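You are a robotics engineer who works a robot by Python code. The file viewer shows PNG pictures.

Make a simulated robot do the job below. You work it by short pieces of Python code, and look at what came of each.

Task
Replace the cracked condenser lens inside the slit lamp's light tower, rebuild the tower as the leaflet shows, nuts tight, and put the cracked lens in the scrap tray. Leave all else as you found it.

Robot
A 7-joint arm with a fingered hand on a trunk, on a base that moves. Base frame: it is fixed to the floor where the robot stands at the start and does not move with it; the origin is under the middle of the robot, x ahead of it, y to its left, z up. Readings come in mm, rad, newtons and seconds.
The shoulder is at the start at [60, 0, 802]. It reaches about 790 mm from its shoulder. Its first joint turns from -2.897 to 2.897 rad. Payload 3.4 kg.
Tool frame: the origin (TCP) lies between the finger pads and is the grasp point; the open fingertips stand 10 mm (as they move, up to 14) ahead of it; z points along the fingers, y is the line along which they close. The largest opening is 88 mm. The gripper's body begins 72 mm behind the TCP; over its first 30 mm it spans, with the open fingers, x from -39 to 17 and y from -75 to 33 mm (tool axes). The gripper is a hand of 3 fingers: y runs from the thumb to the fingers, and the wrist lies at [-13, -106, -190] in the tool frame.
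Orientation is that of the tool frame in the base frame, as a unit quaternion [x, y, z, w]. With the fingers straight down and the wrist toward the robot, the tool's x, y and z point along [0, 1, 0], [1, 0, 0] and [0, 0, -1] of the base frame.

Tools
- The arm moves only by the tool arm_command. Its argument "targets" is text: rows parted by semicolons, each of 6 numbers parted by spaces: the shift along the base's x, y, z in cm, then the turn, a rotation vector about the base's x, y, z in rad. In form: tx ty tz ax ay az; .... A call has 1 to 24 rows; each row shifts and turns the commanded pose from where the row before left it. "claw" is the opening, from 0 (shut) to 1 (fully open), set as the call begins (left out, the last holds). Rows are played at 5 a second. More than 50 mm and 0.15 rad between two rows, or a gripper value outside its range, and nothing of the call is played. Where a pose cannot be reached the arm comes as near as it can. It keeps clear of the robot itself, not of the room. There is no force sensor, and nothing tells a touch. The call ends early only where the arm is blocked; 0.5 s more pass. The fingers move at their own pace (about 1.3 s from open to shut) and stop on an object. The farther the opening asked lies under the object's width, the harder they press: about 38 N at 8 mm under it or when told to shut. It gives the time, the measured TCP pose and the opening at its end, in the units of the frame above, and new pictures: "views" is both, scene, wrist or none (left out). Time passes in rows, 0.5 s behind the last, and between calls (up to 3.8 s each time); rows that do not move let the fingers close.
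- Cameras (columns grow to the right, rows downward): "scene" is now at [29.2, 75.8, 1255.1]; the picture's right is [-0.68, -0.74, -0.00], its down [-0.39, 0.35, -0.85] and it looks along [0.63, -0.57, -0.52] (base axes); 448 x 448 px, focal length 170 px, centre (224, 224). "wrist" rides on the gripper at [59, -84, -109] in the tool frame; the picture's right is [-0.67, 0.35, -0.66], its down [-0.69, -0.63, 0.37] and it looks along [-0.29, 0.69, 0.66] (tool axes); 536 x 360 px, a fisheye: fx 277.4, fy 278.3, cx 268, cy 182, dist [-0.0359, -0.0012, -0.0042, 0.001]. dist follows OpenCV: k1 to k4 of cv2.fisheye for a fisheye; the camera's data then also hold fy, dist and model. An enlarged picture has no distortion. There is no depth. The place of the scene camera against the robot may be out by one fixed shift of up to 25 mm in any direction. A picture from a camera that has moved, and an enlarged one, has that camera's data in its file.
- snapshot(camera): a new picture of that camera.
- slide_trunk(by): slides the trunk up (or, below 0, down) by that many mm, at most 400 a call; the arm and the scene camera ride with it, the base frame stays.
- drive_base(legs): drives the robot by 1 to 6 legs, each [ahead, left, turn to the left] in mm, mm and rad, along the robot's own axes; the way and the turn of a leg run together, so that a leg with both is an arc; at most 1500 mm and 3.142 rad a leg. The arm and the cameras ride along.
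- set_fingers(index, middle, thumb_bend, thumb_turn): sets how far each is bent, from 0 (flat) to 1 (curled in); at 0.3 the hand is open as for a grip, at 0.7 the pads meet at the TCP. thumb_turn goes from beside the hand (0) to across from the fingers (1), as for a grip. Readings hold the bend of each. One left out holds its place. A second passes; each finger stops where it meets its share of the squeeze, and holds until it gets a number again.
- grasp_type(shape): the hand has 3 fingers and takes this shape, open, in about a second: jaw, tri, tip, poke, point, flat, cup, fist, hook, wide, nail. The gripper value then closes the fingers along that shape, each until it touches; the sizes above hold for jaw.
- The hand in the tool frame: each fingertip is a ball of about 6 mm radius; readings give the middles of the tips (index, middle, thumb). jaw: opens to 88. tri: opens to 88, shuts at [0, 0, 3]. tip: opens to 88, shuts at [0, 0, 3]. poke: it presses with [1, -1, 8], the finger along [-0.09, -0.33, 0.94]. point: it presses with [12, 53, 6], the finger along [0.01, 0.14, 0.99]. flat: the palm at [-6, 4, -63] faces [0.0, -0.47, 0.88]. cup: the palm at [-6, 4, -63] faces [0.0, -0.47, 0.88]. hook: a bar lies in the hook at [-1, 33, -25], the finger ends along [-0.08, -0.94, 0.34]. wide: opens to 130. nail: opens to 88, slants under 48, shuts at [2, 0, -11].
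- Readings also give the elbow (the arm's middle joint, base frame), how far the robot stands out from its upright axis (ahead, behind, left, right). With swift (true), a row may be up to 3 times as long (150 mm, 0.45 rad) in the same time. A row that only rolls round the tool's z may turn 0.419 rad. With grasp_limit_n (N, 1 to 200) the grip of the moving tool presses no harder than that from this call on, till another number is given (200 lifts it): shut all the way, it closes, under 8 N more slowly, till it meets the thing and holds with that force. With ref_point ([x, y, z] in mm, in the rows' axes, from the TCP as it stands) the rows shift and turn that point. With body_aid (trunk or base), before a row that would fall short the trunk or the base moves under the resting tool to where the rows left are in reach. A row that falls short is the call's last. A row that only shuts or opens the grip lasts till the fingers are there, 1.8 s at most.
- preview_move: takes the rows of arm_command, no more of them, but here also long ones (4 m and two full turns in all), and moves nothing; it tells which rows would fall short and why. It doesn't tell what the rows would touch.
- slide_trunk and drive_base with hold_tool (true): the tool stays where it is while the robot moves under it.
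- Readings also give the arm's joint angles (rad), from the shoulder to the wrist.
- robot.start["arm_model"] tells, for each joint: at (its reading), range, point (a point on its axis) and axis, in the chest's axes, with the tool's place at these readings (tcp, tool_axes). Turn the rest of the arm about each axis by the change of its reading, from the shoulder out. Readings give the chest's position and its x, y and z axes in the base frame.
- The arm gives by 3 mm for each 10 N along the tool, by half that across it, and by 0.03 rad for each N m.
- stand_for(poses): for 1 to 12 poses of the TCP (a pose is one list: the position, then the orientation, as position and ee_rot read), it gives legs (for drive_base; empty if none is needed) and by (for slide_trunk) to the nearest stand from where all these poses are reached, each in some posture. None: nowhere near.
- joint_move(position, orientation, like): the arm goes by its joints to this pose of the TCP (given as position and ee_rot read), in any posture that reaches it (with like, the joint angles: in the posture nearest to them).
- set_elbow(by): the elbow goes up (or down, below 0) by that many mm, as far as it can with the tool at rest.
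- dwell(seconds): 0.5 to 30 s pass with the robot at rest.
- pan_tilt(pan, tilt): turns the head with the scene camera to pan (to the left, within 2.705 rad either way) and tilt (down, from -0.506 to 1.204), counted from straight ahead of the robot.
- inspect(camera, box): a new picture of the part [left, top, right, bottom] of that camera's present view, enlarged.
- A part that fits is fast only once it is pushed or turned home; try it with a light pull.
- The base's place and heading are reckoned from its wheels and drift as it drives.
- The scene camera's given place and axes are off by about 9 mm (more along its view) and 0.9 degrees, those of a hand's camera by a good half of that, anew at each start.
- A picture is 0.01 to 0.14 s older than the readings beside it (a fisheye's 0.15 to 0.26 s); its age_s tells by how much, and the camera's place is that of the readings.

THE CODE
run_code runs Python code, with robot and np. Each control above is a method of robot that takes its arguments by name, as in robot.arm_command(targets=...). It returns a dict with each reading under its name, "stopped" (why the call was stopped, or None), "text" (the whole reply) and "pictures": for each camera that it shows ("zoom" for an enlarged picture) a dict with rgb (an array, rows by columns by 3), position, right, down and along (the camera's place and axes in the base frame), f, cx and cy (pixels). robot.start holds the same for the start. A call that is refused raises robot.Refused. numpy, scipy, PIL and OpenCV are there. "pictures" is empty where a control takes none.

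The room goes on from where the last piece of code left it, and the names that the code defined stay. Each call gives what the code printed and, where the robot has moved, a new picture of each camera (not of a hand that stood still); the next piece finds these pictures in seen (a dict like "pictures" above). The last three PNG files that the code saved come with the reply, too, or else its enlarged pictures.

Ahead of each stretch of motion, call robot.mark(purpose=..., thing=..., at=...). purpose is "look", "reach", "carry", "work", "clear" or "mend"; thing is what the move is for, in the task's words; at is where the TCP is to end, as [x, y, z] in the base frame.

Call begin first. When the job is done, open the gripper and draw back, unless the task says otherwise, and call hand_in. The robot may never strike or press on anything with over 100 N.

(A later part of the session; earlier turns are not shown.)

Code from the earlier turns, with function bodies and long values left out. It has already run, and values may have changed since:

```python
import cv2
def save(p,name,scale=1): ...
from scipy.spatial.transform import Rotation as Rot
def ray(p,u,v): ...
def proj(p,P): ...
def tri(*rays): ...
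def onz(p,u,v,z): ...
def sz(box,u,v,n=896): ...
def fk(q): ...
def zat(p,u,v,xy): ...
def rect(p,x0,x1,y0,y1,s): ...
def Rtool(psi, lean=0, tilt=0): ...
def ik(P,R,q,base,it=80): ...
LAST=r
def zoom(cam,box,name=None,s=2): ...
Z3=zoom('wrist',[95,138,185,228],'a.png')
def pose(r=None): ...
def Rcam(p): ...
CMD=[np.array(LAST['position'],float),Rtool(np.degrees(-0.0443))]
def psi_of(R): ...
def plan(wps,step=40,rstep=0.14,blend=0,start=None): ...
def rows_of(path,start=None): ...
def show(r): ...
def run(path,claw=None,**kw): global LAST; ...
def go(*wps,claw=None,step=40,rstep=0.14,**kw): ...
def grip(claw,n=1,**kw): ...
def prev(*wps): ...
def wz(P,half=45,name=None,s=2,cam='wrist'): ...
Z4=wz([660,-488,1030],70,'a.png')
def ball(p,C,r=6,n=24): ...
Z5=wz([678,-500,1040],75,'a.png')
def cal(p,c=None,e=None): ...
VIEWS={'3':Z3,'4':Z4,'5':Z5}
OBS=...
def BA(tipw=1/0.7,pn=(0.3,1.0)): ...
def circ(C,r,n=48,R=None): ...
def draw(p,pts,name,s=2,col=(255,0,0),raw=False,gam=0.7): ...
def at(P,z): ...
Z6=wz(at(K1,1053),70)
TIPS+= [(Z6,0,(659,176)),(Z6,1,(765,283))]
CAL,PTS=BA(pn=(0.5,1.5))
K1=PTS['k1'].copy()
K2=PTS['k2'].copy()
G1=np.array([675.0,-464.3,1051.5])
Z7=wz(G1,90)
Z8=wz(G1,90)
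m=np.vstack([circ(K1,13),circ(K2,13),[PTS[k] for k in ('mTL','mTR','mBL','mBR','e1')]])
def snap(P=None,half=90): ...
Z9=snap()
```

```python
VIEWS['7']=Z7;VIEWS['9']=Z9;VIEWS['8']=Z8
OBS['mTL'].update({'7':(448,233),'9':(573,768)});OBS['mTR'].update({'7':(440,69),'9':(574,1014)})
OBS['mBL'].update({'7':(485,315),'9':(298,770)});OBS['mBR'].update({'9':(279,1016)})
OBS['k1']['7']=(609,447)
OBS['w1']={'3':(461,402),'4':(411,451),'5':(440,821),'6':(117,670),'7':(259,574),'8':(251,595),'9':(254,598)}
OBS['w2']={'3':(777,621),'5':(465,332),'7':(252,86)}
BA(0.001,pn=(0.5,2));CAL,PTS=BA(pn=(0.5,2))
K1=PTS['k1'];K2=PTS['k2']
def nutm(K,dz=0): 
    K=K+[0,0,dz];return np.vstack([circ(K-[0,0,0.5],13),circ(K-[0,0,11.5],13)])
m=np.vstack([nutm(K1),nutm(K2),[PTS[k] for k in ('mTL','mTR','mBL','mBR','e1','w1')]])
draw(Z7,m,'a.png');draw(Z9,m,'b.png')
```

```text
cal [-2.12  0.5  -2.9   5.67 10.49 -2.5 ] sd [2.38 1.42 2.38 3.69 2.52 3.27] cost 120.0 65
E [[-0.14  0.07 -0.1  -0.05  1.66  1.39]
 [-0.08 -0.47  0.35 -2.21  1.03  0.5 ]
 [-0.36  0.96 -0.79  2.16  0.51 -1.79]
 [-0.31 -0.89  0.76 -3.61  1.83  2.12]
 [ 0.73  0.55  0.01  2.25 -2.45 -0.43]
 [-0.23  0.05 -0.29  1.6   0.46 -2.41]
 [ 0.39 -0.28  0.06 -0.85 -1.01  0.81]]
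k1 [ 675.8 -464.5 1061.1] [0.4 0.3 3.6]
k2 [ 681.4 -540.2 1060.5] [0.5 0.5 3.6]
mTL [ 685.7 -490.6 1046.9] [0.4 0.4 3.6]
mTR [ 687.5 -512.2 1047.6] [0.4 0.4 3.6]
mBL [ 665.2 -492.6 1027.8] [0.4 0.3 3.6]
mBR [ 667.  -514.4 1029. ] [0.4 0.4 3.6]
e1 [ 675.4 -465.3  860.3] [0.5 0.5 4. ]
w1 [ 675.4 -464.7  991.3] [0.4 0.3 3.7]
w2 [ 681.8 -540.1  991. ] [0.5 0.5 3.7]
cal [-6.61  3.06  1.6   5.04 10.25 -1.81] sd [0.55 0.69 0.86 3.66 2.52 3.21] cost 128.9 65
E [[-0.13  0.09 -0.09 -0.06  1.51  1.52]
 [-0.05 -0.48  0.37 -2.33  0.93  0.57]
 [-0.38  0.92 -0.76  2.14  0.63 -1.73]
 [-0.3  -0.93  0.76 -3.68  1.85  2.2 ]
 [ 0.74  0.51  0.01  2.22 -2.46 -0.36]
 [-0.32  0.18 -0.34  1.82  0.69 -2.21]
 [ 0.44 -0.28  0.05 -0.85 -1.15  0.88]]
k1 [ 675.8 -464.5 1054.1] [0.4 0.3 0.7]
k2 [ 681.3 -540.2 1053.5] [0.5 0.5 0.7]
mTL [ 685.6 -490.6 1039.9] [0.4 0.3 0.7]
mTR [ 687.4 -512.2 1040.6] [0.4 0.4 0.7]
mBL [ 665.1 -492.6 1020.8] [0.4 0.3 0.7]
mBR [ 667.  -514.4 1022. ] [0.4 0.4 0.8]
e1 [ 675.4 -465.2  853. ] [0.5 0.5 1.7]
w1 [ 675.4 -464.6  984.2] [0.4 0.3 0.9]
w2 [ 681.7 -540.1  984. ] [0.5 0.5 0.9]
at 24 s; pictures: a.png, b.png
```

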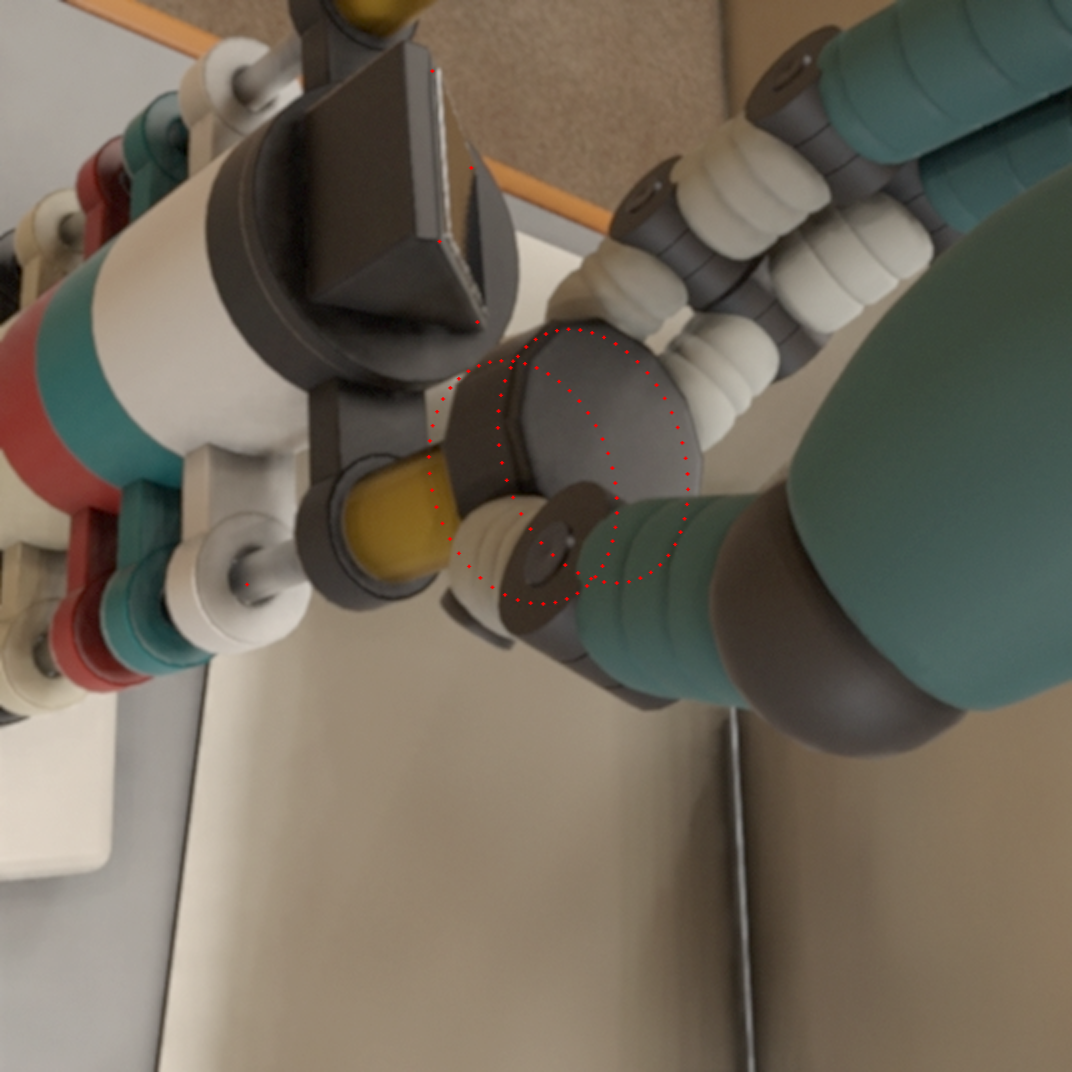

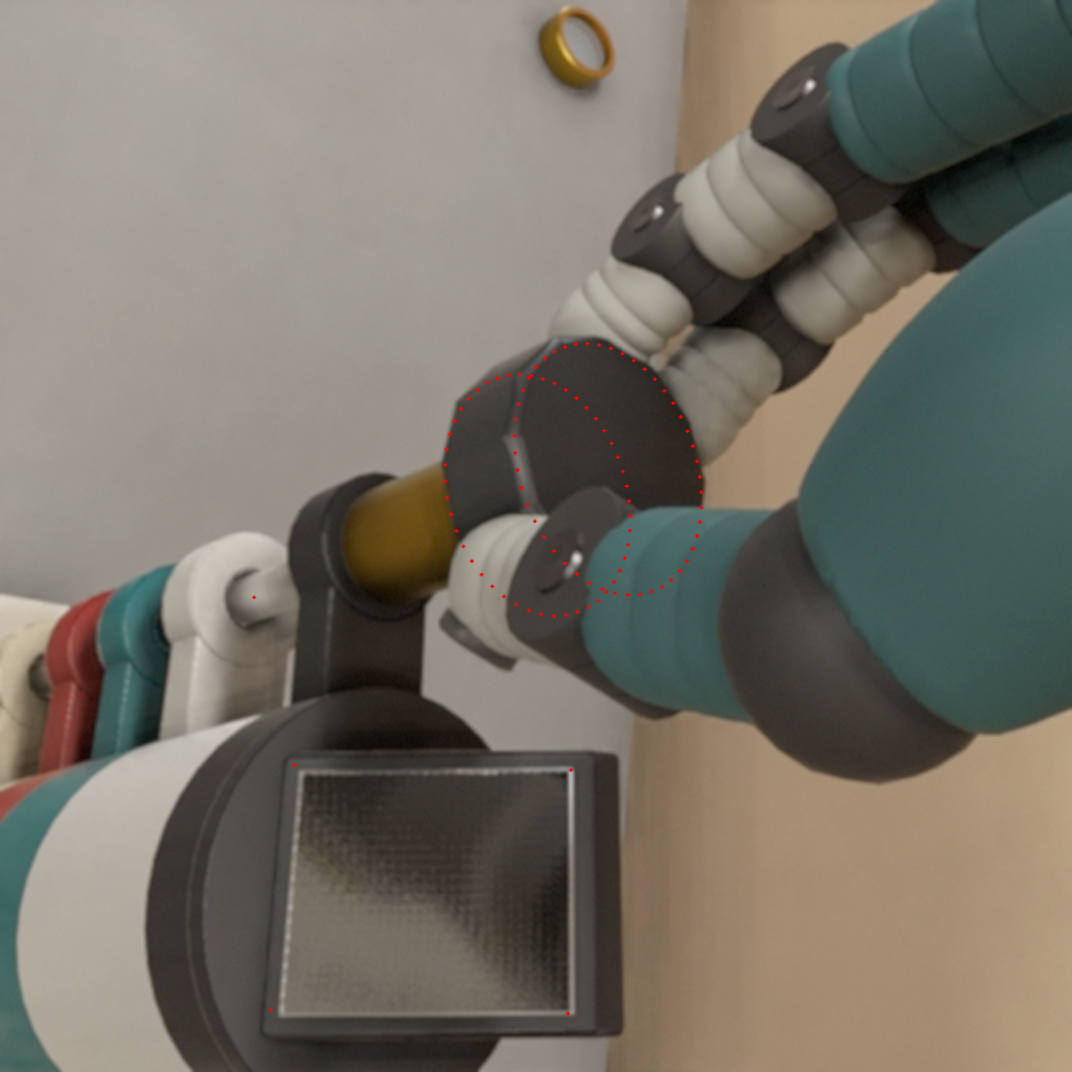

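```python
G1=np.array([675.6,-464.3,1051.5])
def fz(box=[165,140,345,320]):
    z=zoom('wrist',box);z['tool']=pose();z['tips']=LAST['fingertips'];z['cmd']=[CMD[0].copy(),CMD[1].copy()];return z
def side(ps,name,crop=None,s=1,gam=0.7):
    ims=[(255*(p['rgb']/255.)**gam).astype(np.uint8) for p in ps]
    if crop: ims=[i[crop[1]:crop[3],crop[0]:crop[2]] for i in ims]
    save(np.hstack(ims),name,s)
a=fz([200,190,300,290])
go((G1+[0,0,3],Rtool(70)))
b=fz([200,190,300,290])
side([a,b],'a.png',s=1.4)
```

```text
t 24.4 pos [ 674.8 -465.5 1053.3] psi 69.9 err [-0.8 -1.2 -1.2] [ 0.05 -0.36 -0.15] w 15.2 q [ 0.95  0.74  0.73  1.21  0.19  1.37 -1.66] elb [361.1, -460.3, 1277.2] chest z 1101.8
at 24 s; pictures: scene, wrist, a.png
```

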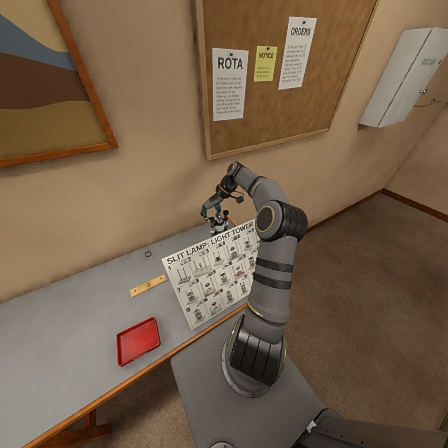

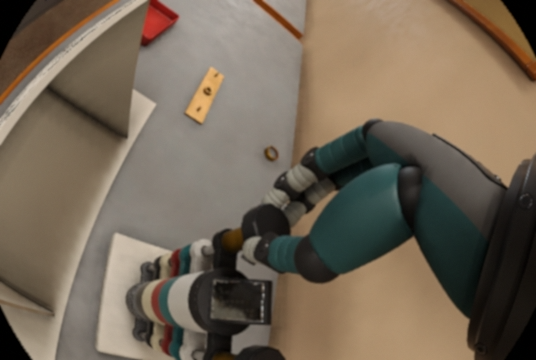

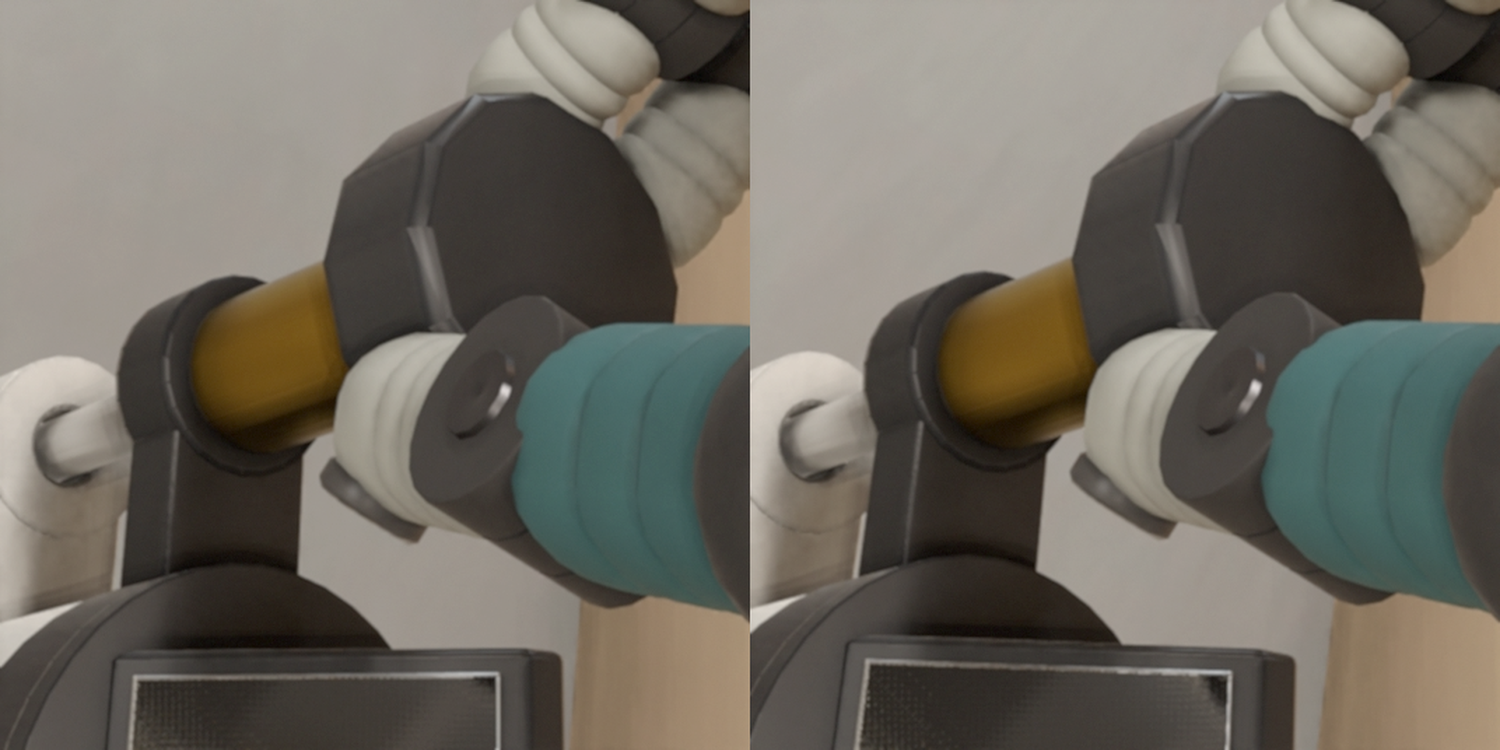

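```python
r=robot.snapshot(camera='wrist');print(r['text']);print(r.keys())
c=fz([200,190,300,290])
print(b['position'],c['position'],b['age_s'],c['age_s'],a['age_s'])
def flow(p,q,pts):
    g=lambda x:cv2.cvtColor(x['rgb'],cv2.COLOR_RGB2GRAY)
    pts=np.float32(pts).reshape(-1,1,2)
    n,st,_=cv2.calcOpticalFlowPyrLK(g(p),g(q),pts,None,winSize=(31,31),maxLevel=3);return (n-pts)[:,0].round(2)
print(flow(seen['wrist'],r['pictures']['wrist'],[(270,154),(207,90),(150,103),(215,282)]))
print(flow(b,c,[(95,483),(355,481),(40,315)]))
```

```text
taken
dict_keys(['stopped', 'text', 'taken', 'pictures'])
[ 591.7 -521.6 1161.3] [ 591.7 -521.6 1161.3] 0.221 0.221 0.22
[[ 0.01  0.  ]
 [ 0.   -0.01]
 [ 0.04 -0.06]
 [ 0.04 -0.01]]
[[ 0.02  0.01]
 [ 0.01  0.01]
 [-0.22  0.35]]
at 24 s; pictures: 065_zoom.png
```

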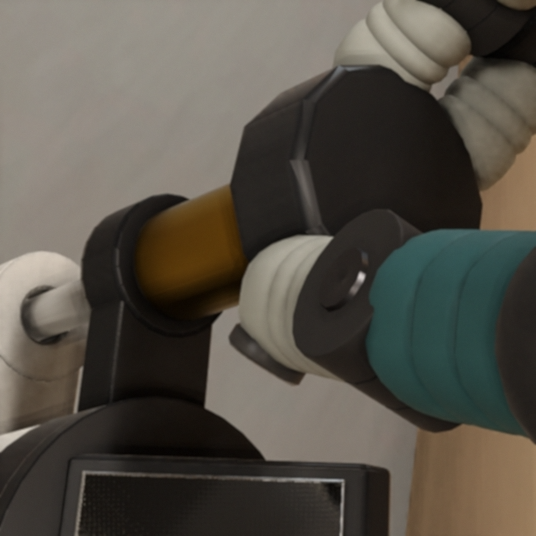

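```python
for z in (Z7,Z8,Z9,a,b):
    P,R=z['tool'];print(z['position'],(R.T@(z['position']-P)).round(2),Rot.from_matrix(R.T@Rcam(z)).as_rotvec().round(4),Rot.from_matrix(Rcam(z)).as_rotvec().round(4))
W=seen['wrist']
print(proj(cal(W),[PTS['mTL'],PTS['e1']]),proj(cal(Z9),[PTS['mTL']]))
print(ray(Z9,586/2,40/2),ray(W,271.5,153))
draw(W,m,'a.png')
```

```text
[ 767.8 -422.2 1160.4] [  58.87  -83.53 -108.33] [-0.7241  0.8188  2.2794] [ 0.1766 -2.3592  0.5924]
[ 719.  -370.5 1160.6] [  59.88  -82.76 -108.74] [-0.7204  0.8147  2.2835] [ 1.0207 -2.2625  0.9024]
[ 590.3 -522.9 1160.6] [  58.05  -82.57 -108.66] [-0.7277  0.8125  2.2831] [-2.4412 -0.3952 -0.8912]
[ 590.3 -522.9 1160.6] [  58.05  -82.57 -108.66] [-0.7277  0.8125  2.2831] [-2.4412 -0.3952 -0.8912]
[ 591.7 -521.6 1161.3] [  58.09  -80.96 -108.57] [-0.7267  0.8156  2.2834] [-2.4406 -0.3965 -0.8861]
[[263.89919716 285.67749489]
 [148.52856334 271.693666  ]] [[285.20922385 384.73952513]]
(array([ 590.3, -522.9, 1160.6]), array([ 0.45821887,  0.65391807, -0.60201879])) (array([ 591.7, -521.6, 1161.3]), array([ 0.47396792,  0.6371856 , -0.60774084]))
at 24 s; pictures: a.png
```

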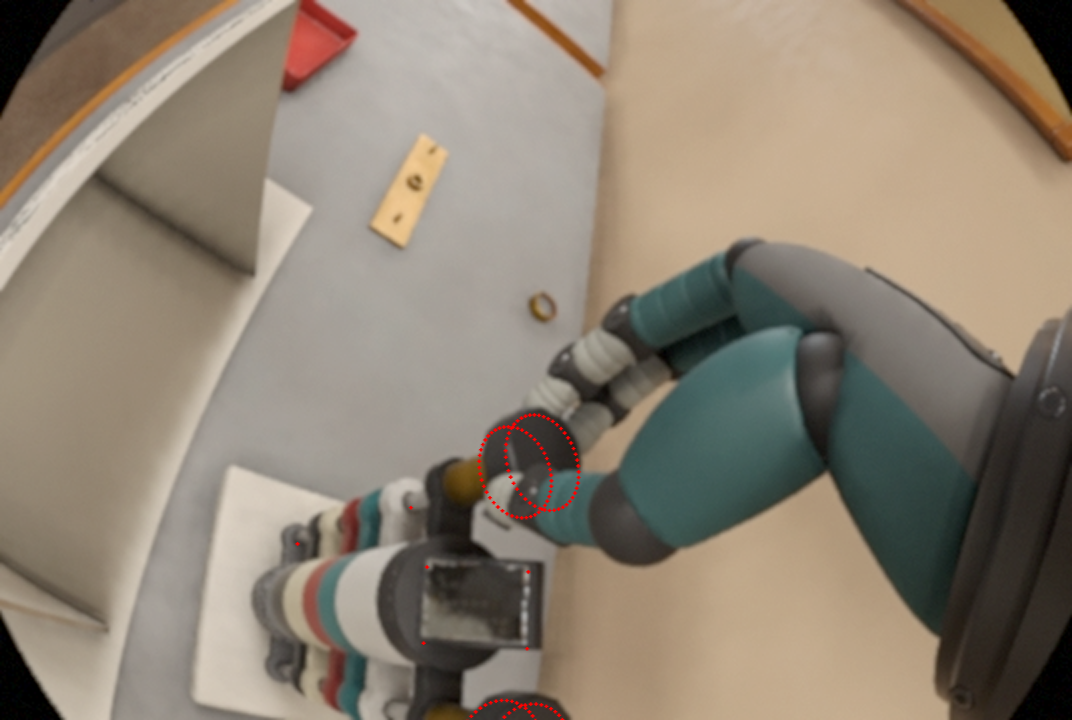

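```python
def plan(wps,step=40,rstep=0.14,start=None,ease=True):
    P0,R0_=start or CMD
    Ps=[np.array(P0,float)]+[np.array(w[0],float) for w in wps];Rs=[R0_]+[w[1] for w in wps]
    out=[]
    for i,w in enumerate(wps):
        st=w[2] if len(w)>2 and w[2] else step; rs=w[3] if len(w)>3 else rstep
        rv=Rot.from_matrix(Rs[i+1]@Rs[i].T).as_rotvec()
        c=max(np.linalg.norm(Ps[i+1]-Ps[i])/st,np.linalg.norm(rv)/rs,1e-6)
        wts=[1.]*int(np.ceil(c-1e-9))
        if ease and c>1.2:
            if i==0: wts=[.5]+wts
            if i==len(wps)-1: wts=wts+[.4]
            while len(wts)>3 and sum(wts)-1>=c: wts.pop(len(wts)//2)
        for f in np.cumsum(wts)/sum(wts):
            out.append((Ps[i]+(Ps[i+1]-Ps[i])*f,Rot.from_rotvec(rv*f).as_matrix()@Rs[i]))
    return out
def go(*wps,claw=None,step=40,rstep=0.14,hold=0,**kw):
    p=plan(wps,step,rstep);return run(p+[p[-1]]*hold,claw,**kw)
prev((G1,Rtool(-30)),(G1,Rtool(-130)),(G1,Rtool(-30)),(G1,Rtool(90)))
go((G1,Rtool(70)),claw=0.48,hold=2)
U=G1+[0,0,7]
go((U,Rtool(62)),(U,Rtool(-30),0,0.38),(U,Rtool(-122),0,0.38),(G1,Rtool(-130)),hold=2)
Z10=snap();draw(Z10,m,'a.png')
```

```text
Traceback (most recent call last):
  File "code28", line 19, in <module>
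    prev((G1,Rtool(-30)),(G1,Rtool(-130)),(G1,Rtool(-30)),(G1,Rtool(90)))
    ~~~~^^^^^^^^^^^^^^^^^^^^^^^^^^^^^^^^^^^^^^^^^^^^^^^^^^^^^^^^^^^^^^^^^
  File "code15", line 45, in prev
    print(robot.preview_move(targets='; '.join(rows_of(plan(wps,step=100,rstep=0.3))))['text'])
          ~~~~~~~~~~~~~~~~~~^^^^^^^^^^^^^^^^^^^^^^^^^^^^^^^^^^^^^^^^^^^^^^^^^^^^^^^^^^
Refused: the rows must be a list of 1 to 24 entries
at 24 s; pictures: none, as the robot has not moved
```

```python
def prev(*wps):
    print(robot.preview_move(targets='; '.join(rows_of(plan(wps,step=150,rstep=0.6,ease=False))))['text'])
prev((G1,Rtool(-30)),(G1,Rtool(-130)),(G1,Rtool(-30)),(G1,Rtool(90)))
go((G1,Rtool(70)),claw=0.48,hold=2)
U=G1+[0,0,7]
go((U,Rtool(62)),(U,Rtool(-30),0,0.38),(U,Rtool(-122),0,0.38),(G1,Rtool(-130)),hold=2)
Z10=snap();draw(Z10,m,'a.png')
```

```text
every row is in reach
fingertips at the last pose, as now bent (base frame): [[670.0, -450.0, 1048.0], [684.0, -450.0, 1049.0], [674.0, -482.0, 1050.0]]
t 25.6 pos [ 678.2 -464.4 1051.5] psi 69.7 err [ 2.6 -0.1  0. ] [-0.04 -0.23 -0.28] w 41.6 q [ 0.94  0.74  0.72  1.2   0.18  1.37 -1.66] elb [362.6, -460.2, 1277.0] chest z 1101.9  
t 28.7 pos [ 675.6 -465.8 1052.2] psi -129.9 err [ 0.  -1.5  0.7] [-0.43  0.16  0.12] w 42.3 q [ 0.03  0.71 -0.09  1.09 -0.49  1.7   2.14] elb [428.2, -329.6, 1278.9] chest z 1101.8
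at 29 s; pictures: scene, wrist, a.png
```

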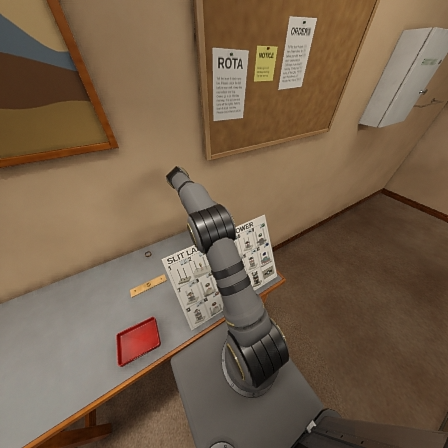

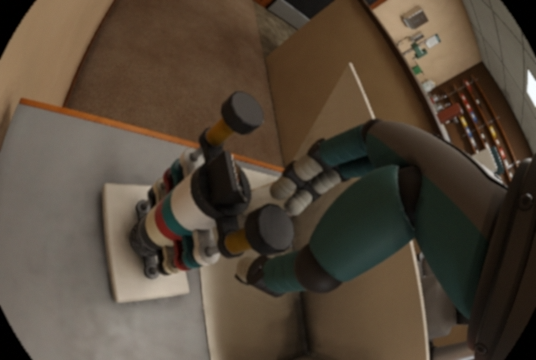

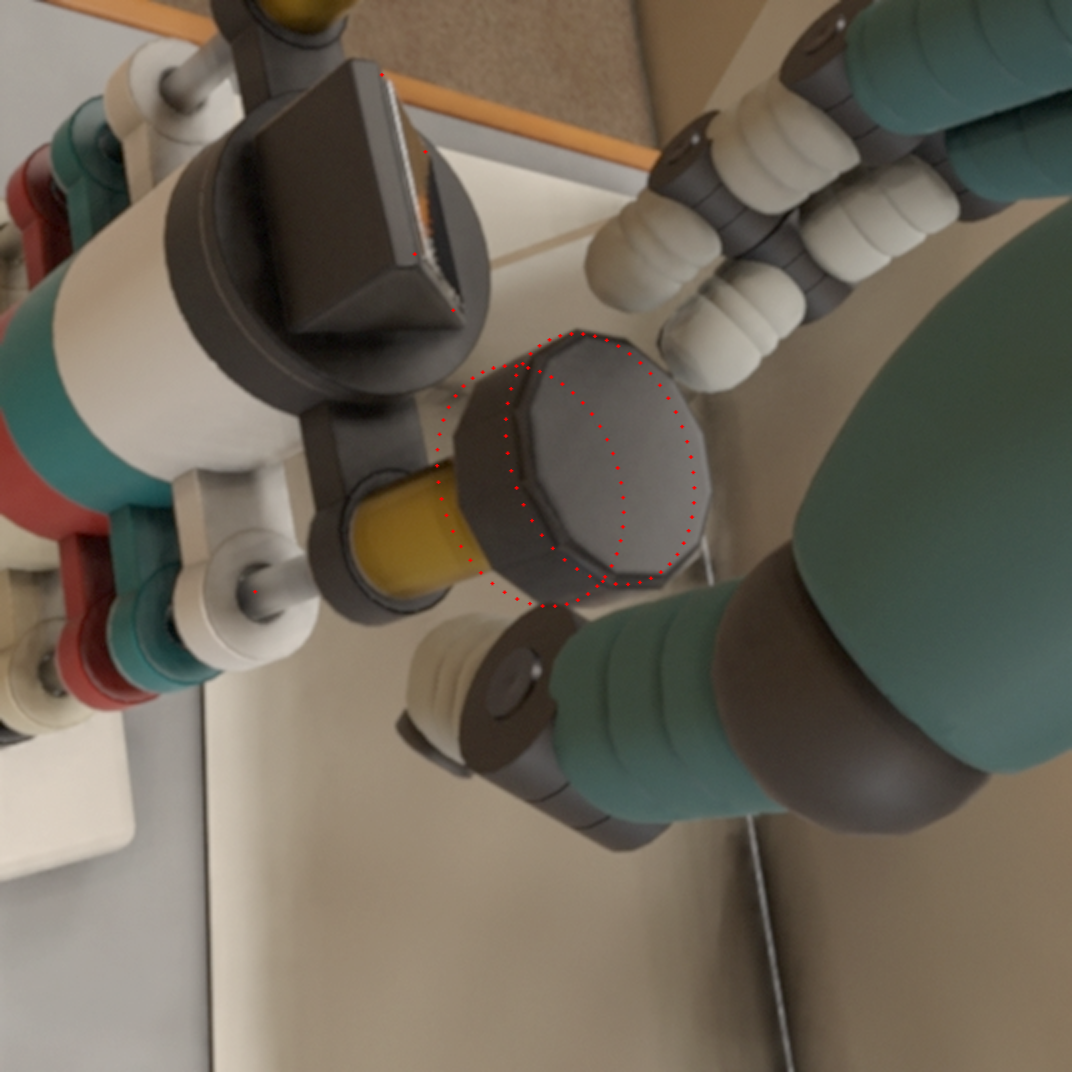

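```python
G1=np.array([675.2,-464.0,1052.0])
go((G1,Rtool(-130)),claw=0.0,hold=3)
print(LAST['fingertips'])
go((G1,Rtool(-20),0,0.3),(G1,Rtool(80),0,0.3),(G1+[0,0,1],Rtool(88)),hold=1)
a=fz([200,190,300,290]);Z11=snap()
go((G1+[0,0,4.5],Rtool(88)),hold=1)
b=fz([200,190,300,290])
side([a,b],'a.png',s=1.4)
```

```text
t 31.2 pos [ 676.  -464.4 1052.6] psi -129.9 err [ 0.8 -0.4  0.6] [ 0.11 -0.04  0.12] w 16.8 q [ 0.04  0.7  -0.09  1.09 -0.49  1.7   2.14] elb [425.3, -329.6, 1277.4] chest z 1101.8  
[[7.0, 16.4, 2.6], [-7.9, 15.8, 3.6], [1.7, -16.4, 1.7]]
t 34.9 pos [ 674.9 -464.7 1052.8] psi 87.8 err [-0.3 -0.7 -0.2] [ 0.01  0.34 -0.18] w 11.3 q [ 0.78  0.86  0.61  0.95  0.16  1.65 -1.88] elb [397.0, -455.6, 1252.3] chest z 1102.2  
t 36.4 pos [ 676.6 -463.8 1057.6] psi 88.1 err [1.4 0.2 1.1] [-0.12 -0.11  0.05] w 0.0 q [ 0.78  0.86  0.62  0.94  0.16  1.66 -1.88] elb [393.1, -453.7, 1250.6] chest z 1102.1
at 36 s; pictures: scene, wrist, a.png
```

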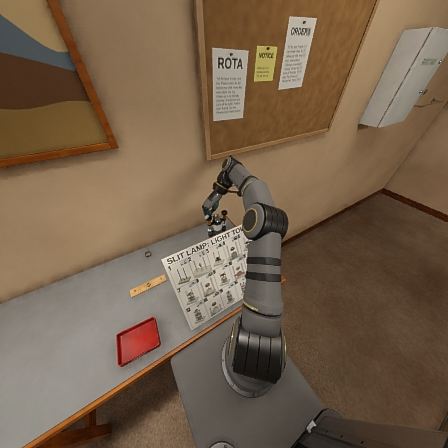

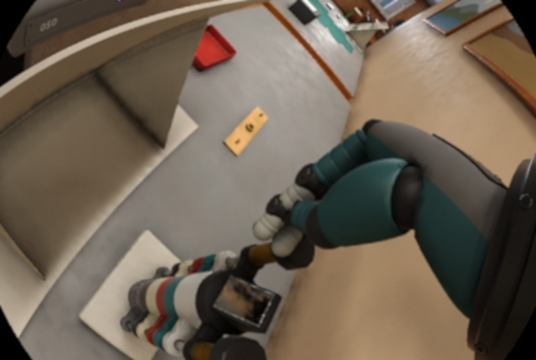

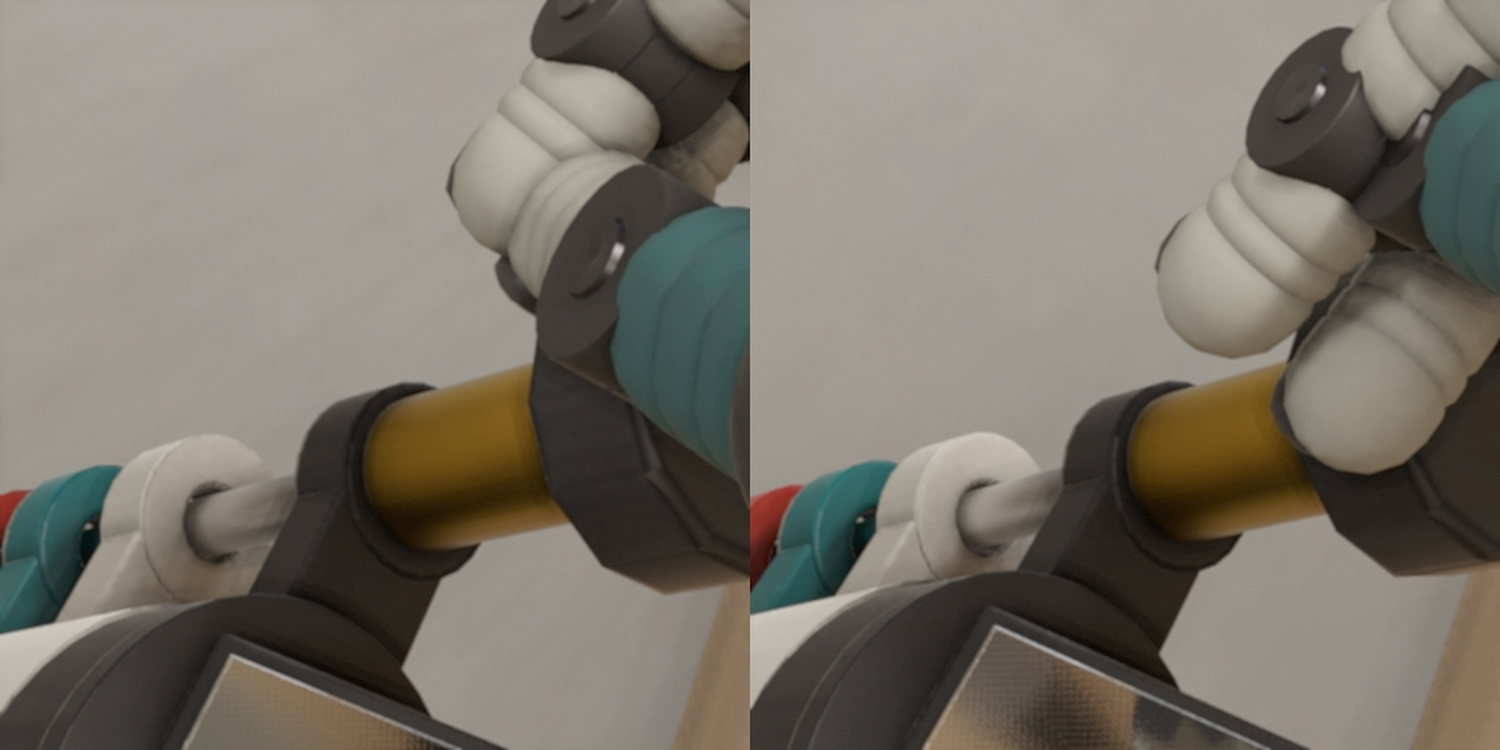

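```python
print(LAST['fingertips'],LAST['bend'])
W=seen['wrist'];draw(W,m,'a.png')
Z12=zoom('wrist',[70,130,330,360]);Z12['tool']=pose();draw(Z12,m,'b.png')
Zs=zoom('scene',[185,175,255,245],'c.png')
```

```text
[[3.2, -16.5, -7.7], [-7.8, -10.6, -5.1], [-1.4, 25.8, -13.5]] [0.79, 0.77, 0.83, 1.0]
at 36 s; pictures: a.png, b.png, c.png
```

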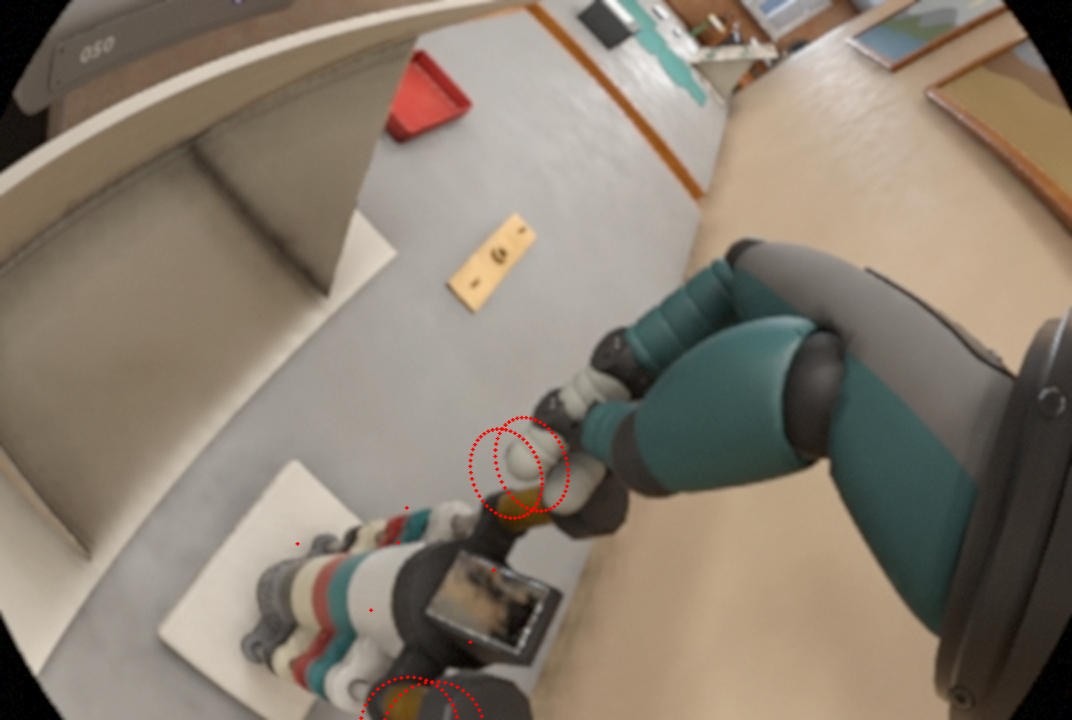

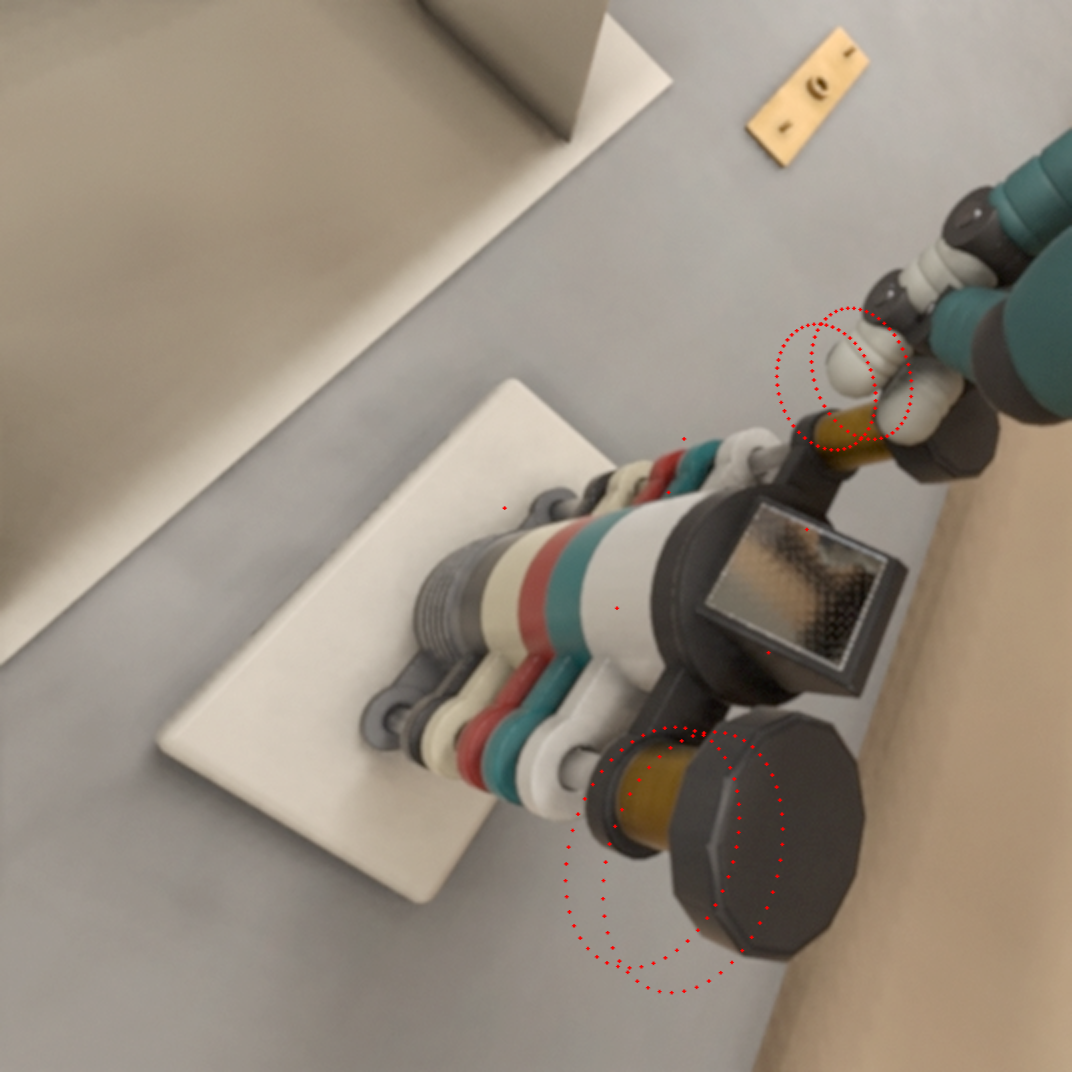

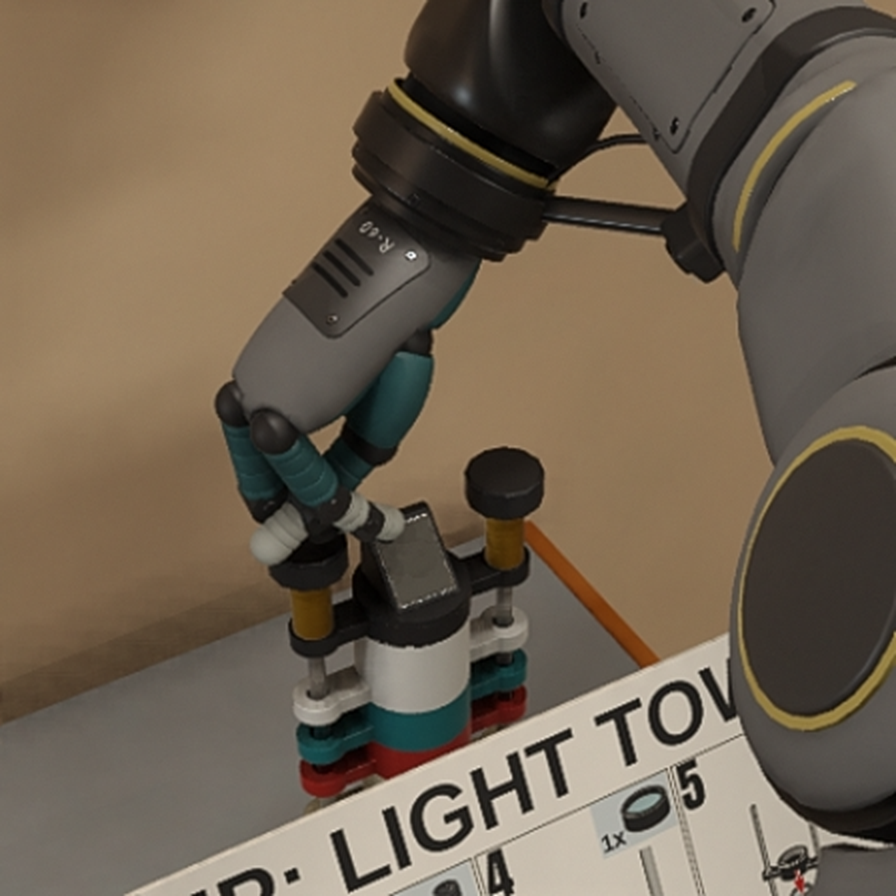

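```python
robot.mark(purpose='mend',thing='left nut',at=[695,-466,1085])
go(([678,-464,1078],Rtool(88)))
go(([688,-466,1085],Rtool(60)),claw=0.5,hold=3)
print(LAST['fingertips'],LAST['bend'])
Z13=snap([690,-495,1020],95);draw(Z13,[],'a.png')
W13=robot.snapshot(camera='wrist')['pictures']['wrist']
Z13b=snap([680,-130,830],35);draw(Z13b,[],'b.png')
Z13c=snap([845,-175,830],25);draw(Z13c,[],'c.png')
```

```text
t 37.2 pos [ 679.5 -465.5 1077.9] psi 88.1 err [ 1.5 -1.5 -0.1] [-0.11  0.    0.05] w 0.0 q [ 0.75  0.87  0.62  0.84  0.16  1.73 -1.84] elb [399.8, -449.2, 1247.6] chest z 1102.2  
t 39.2 pos [ 688.9 -468.6 1085.2] psi 59.9 err [ 0.9 -2.6  0.2] [ 0.06  0.22 -0.13] w 43.1 q [ 0.86  0.66  0.58  1.16  0.3   1.36 -1.54] elb [362.0, -443.1, 1288.2] chest z 1102.2  
[[4.8, 28.0, 2.8], [-9.9, 28.8, 2.5], [-0.2, -29.2, 1.7]] [0.5, 0.5, 0.51, 1.0]
at 39 s; pictures: scene, wrist, a.png, b.png, c.png
```

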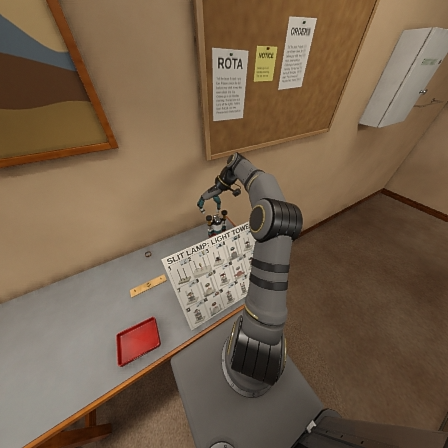

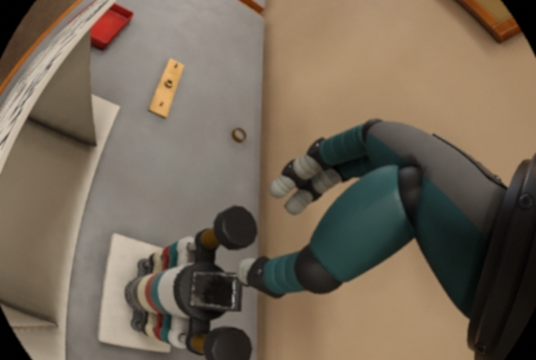

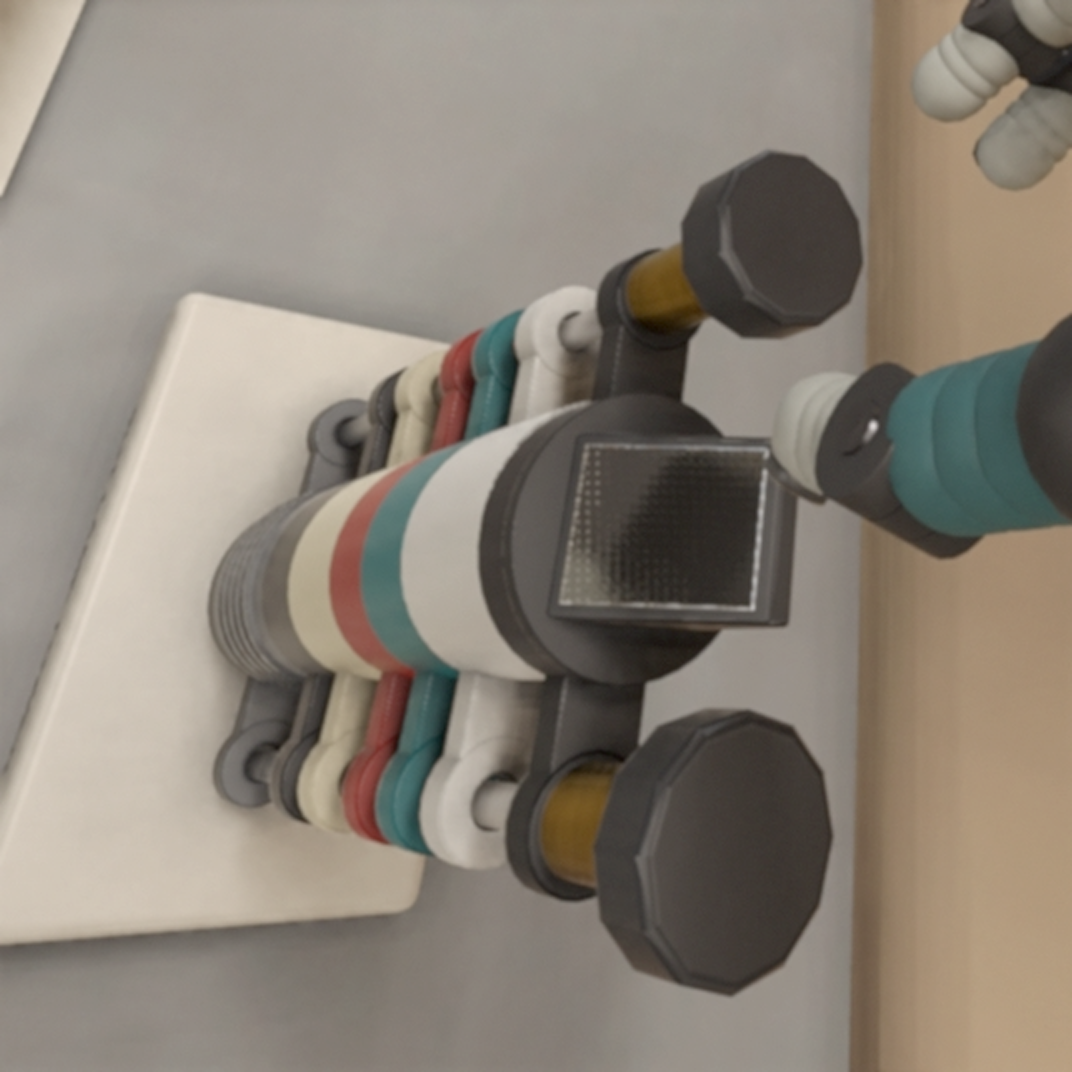

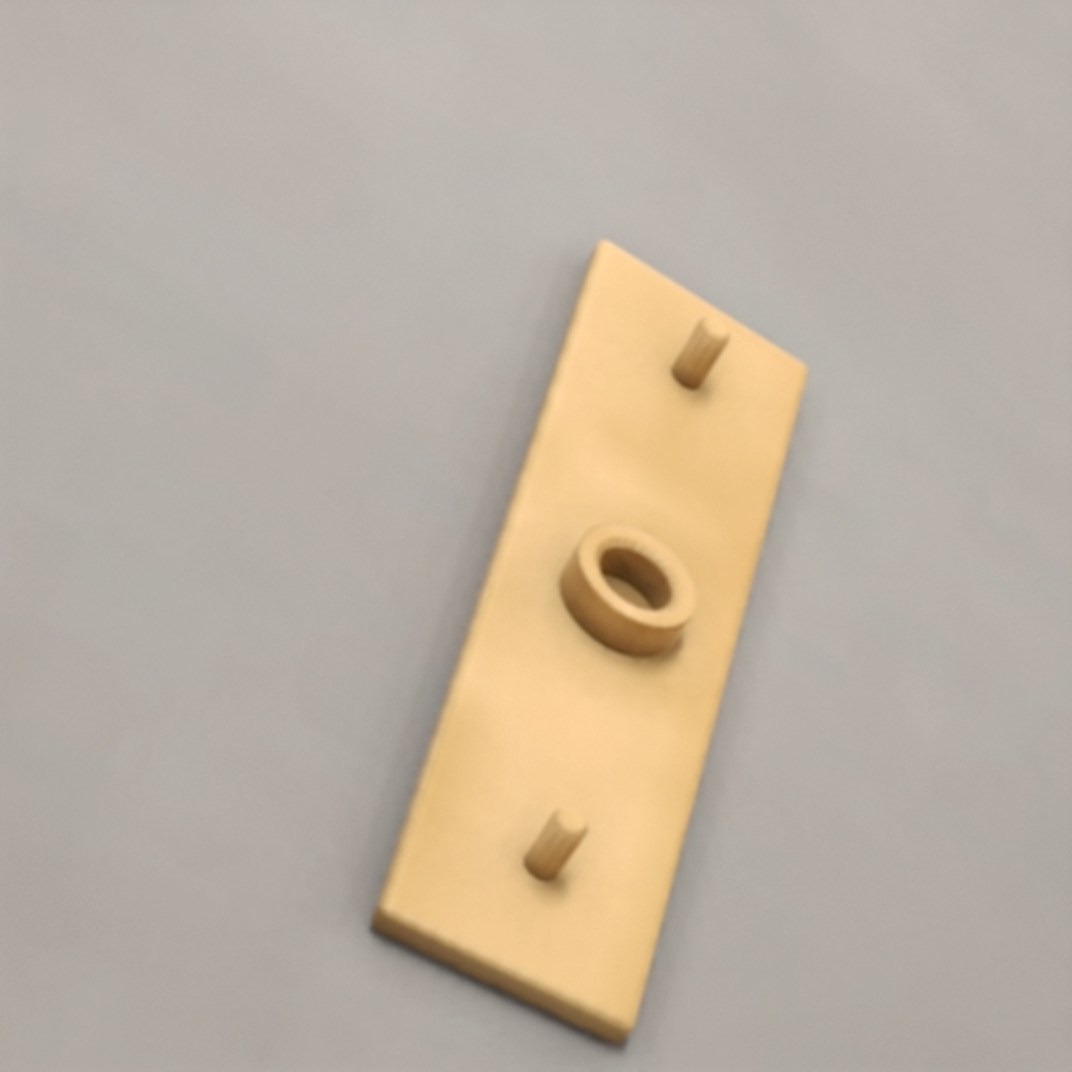

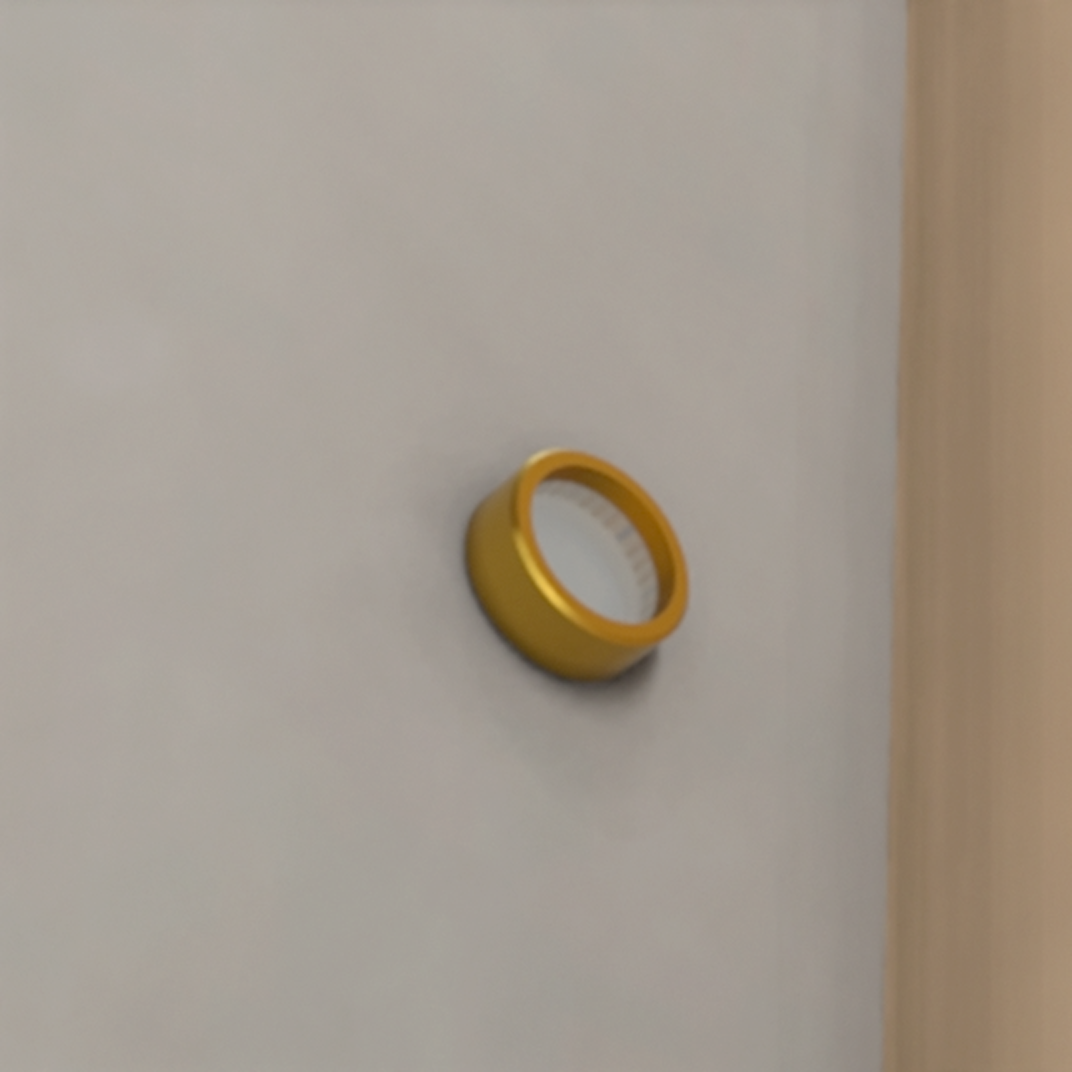

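```python
print(onz(cal(Z13),795/2,238/2,1055),onz(cal(Z13),737/2,850/2,1054))
Z13f=fz([215,140,375,300])
go(([692,-466,1085],Rtool(-30)),rstep=0.15,hold=2)
Z14=snap([690,-495,1020],95);draw(Z14,[],'a.png');W14=robot.snapshot(camera='wrist')['pictures']['wrist'];Z14f=fz([215,140,375,300])
go(([692,-466,1085],Rtool(-115)),rstep=0.3,hold=2)
Z15=snap([690,-495,1020],95);draw(Z15,[],'b.png');W15=robot.snapshot(camera='wrist')['pictures']['wrist'];Z15f=fz([215,140,375,300])
draw(Z15f,[],'c.png')
for z in (Z13,Z14,Z15): print(z['tips'])
```

```text
[ 690.1 -457.2 1055. ] [ 683.1 -533.1 1054. ]
t 42.6 pos [ 694.3 -466.9 1084.9] psi -29.8 err [ 2.3 -0.9 -0.1] [ 0.16 -0.04  0.16] w 42.6 q [ 0.43  0.17  0.18  1.76 -0.28  0.59  0.4 ] elb [305.5, -341.3, 1352.0] chest z 1102.2  
t 44.5 pos [ 693.4 -465.9 1084.8] psi -115.0 err [ 1.4  0.1 -0.2] [-0.14 -0.09  0.04] w 42.6 q [ 0.07  0.64  0.    1.09 -0.61  1.63  1.93] elb [419.0, -331.5, 1289.7] chest z 1102.3  
[[4.8, 28.0, 2.8], [-9.9, 28.8, 2.5], [-0.2, -29.2, 1.7]]
[[4.8, 28.0, 2.8], [-9.9, 28.8, 2.5], [-0.2, -29.2, 1.7]]
[[4.8, 28.0, 2.8], [-9.9, 28.8, 2.5], [-0.2, -29.2, 1.7]]
at 45 s; pictures: scene, wrist, a.png, b.png, c.png
```

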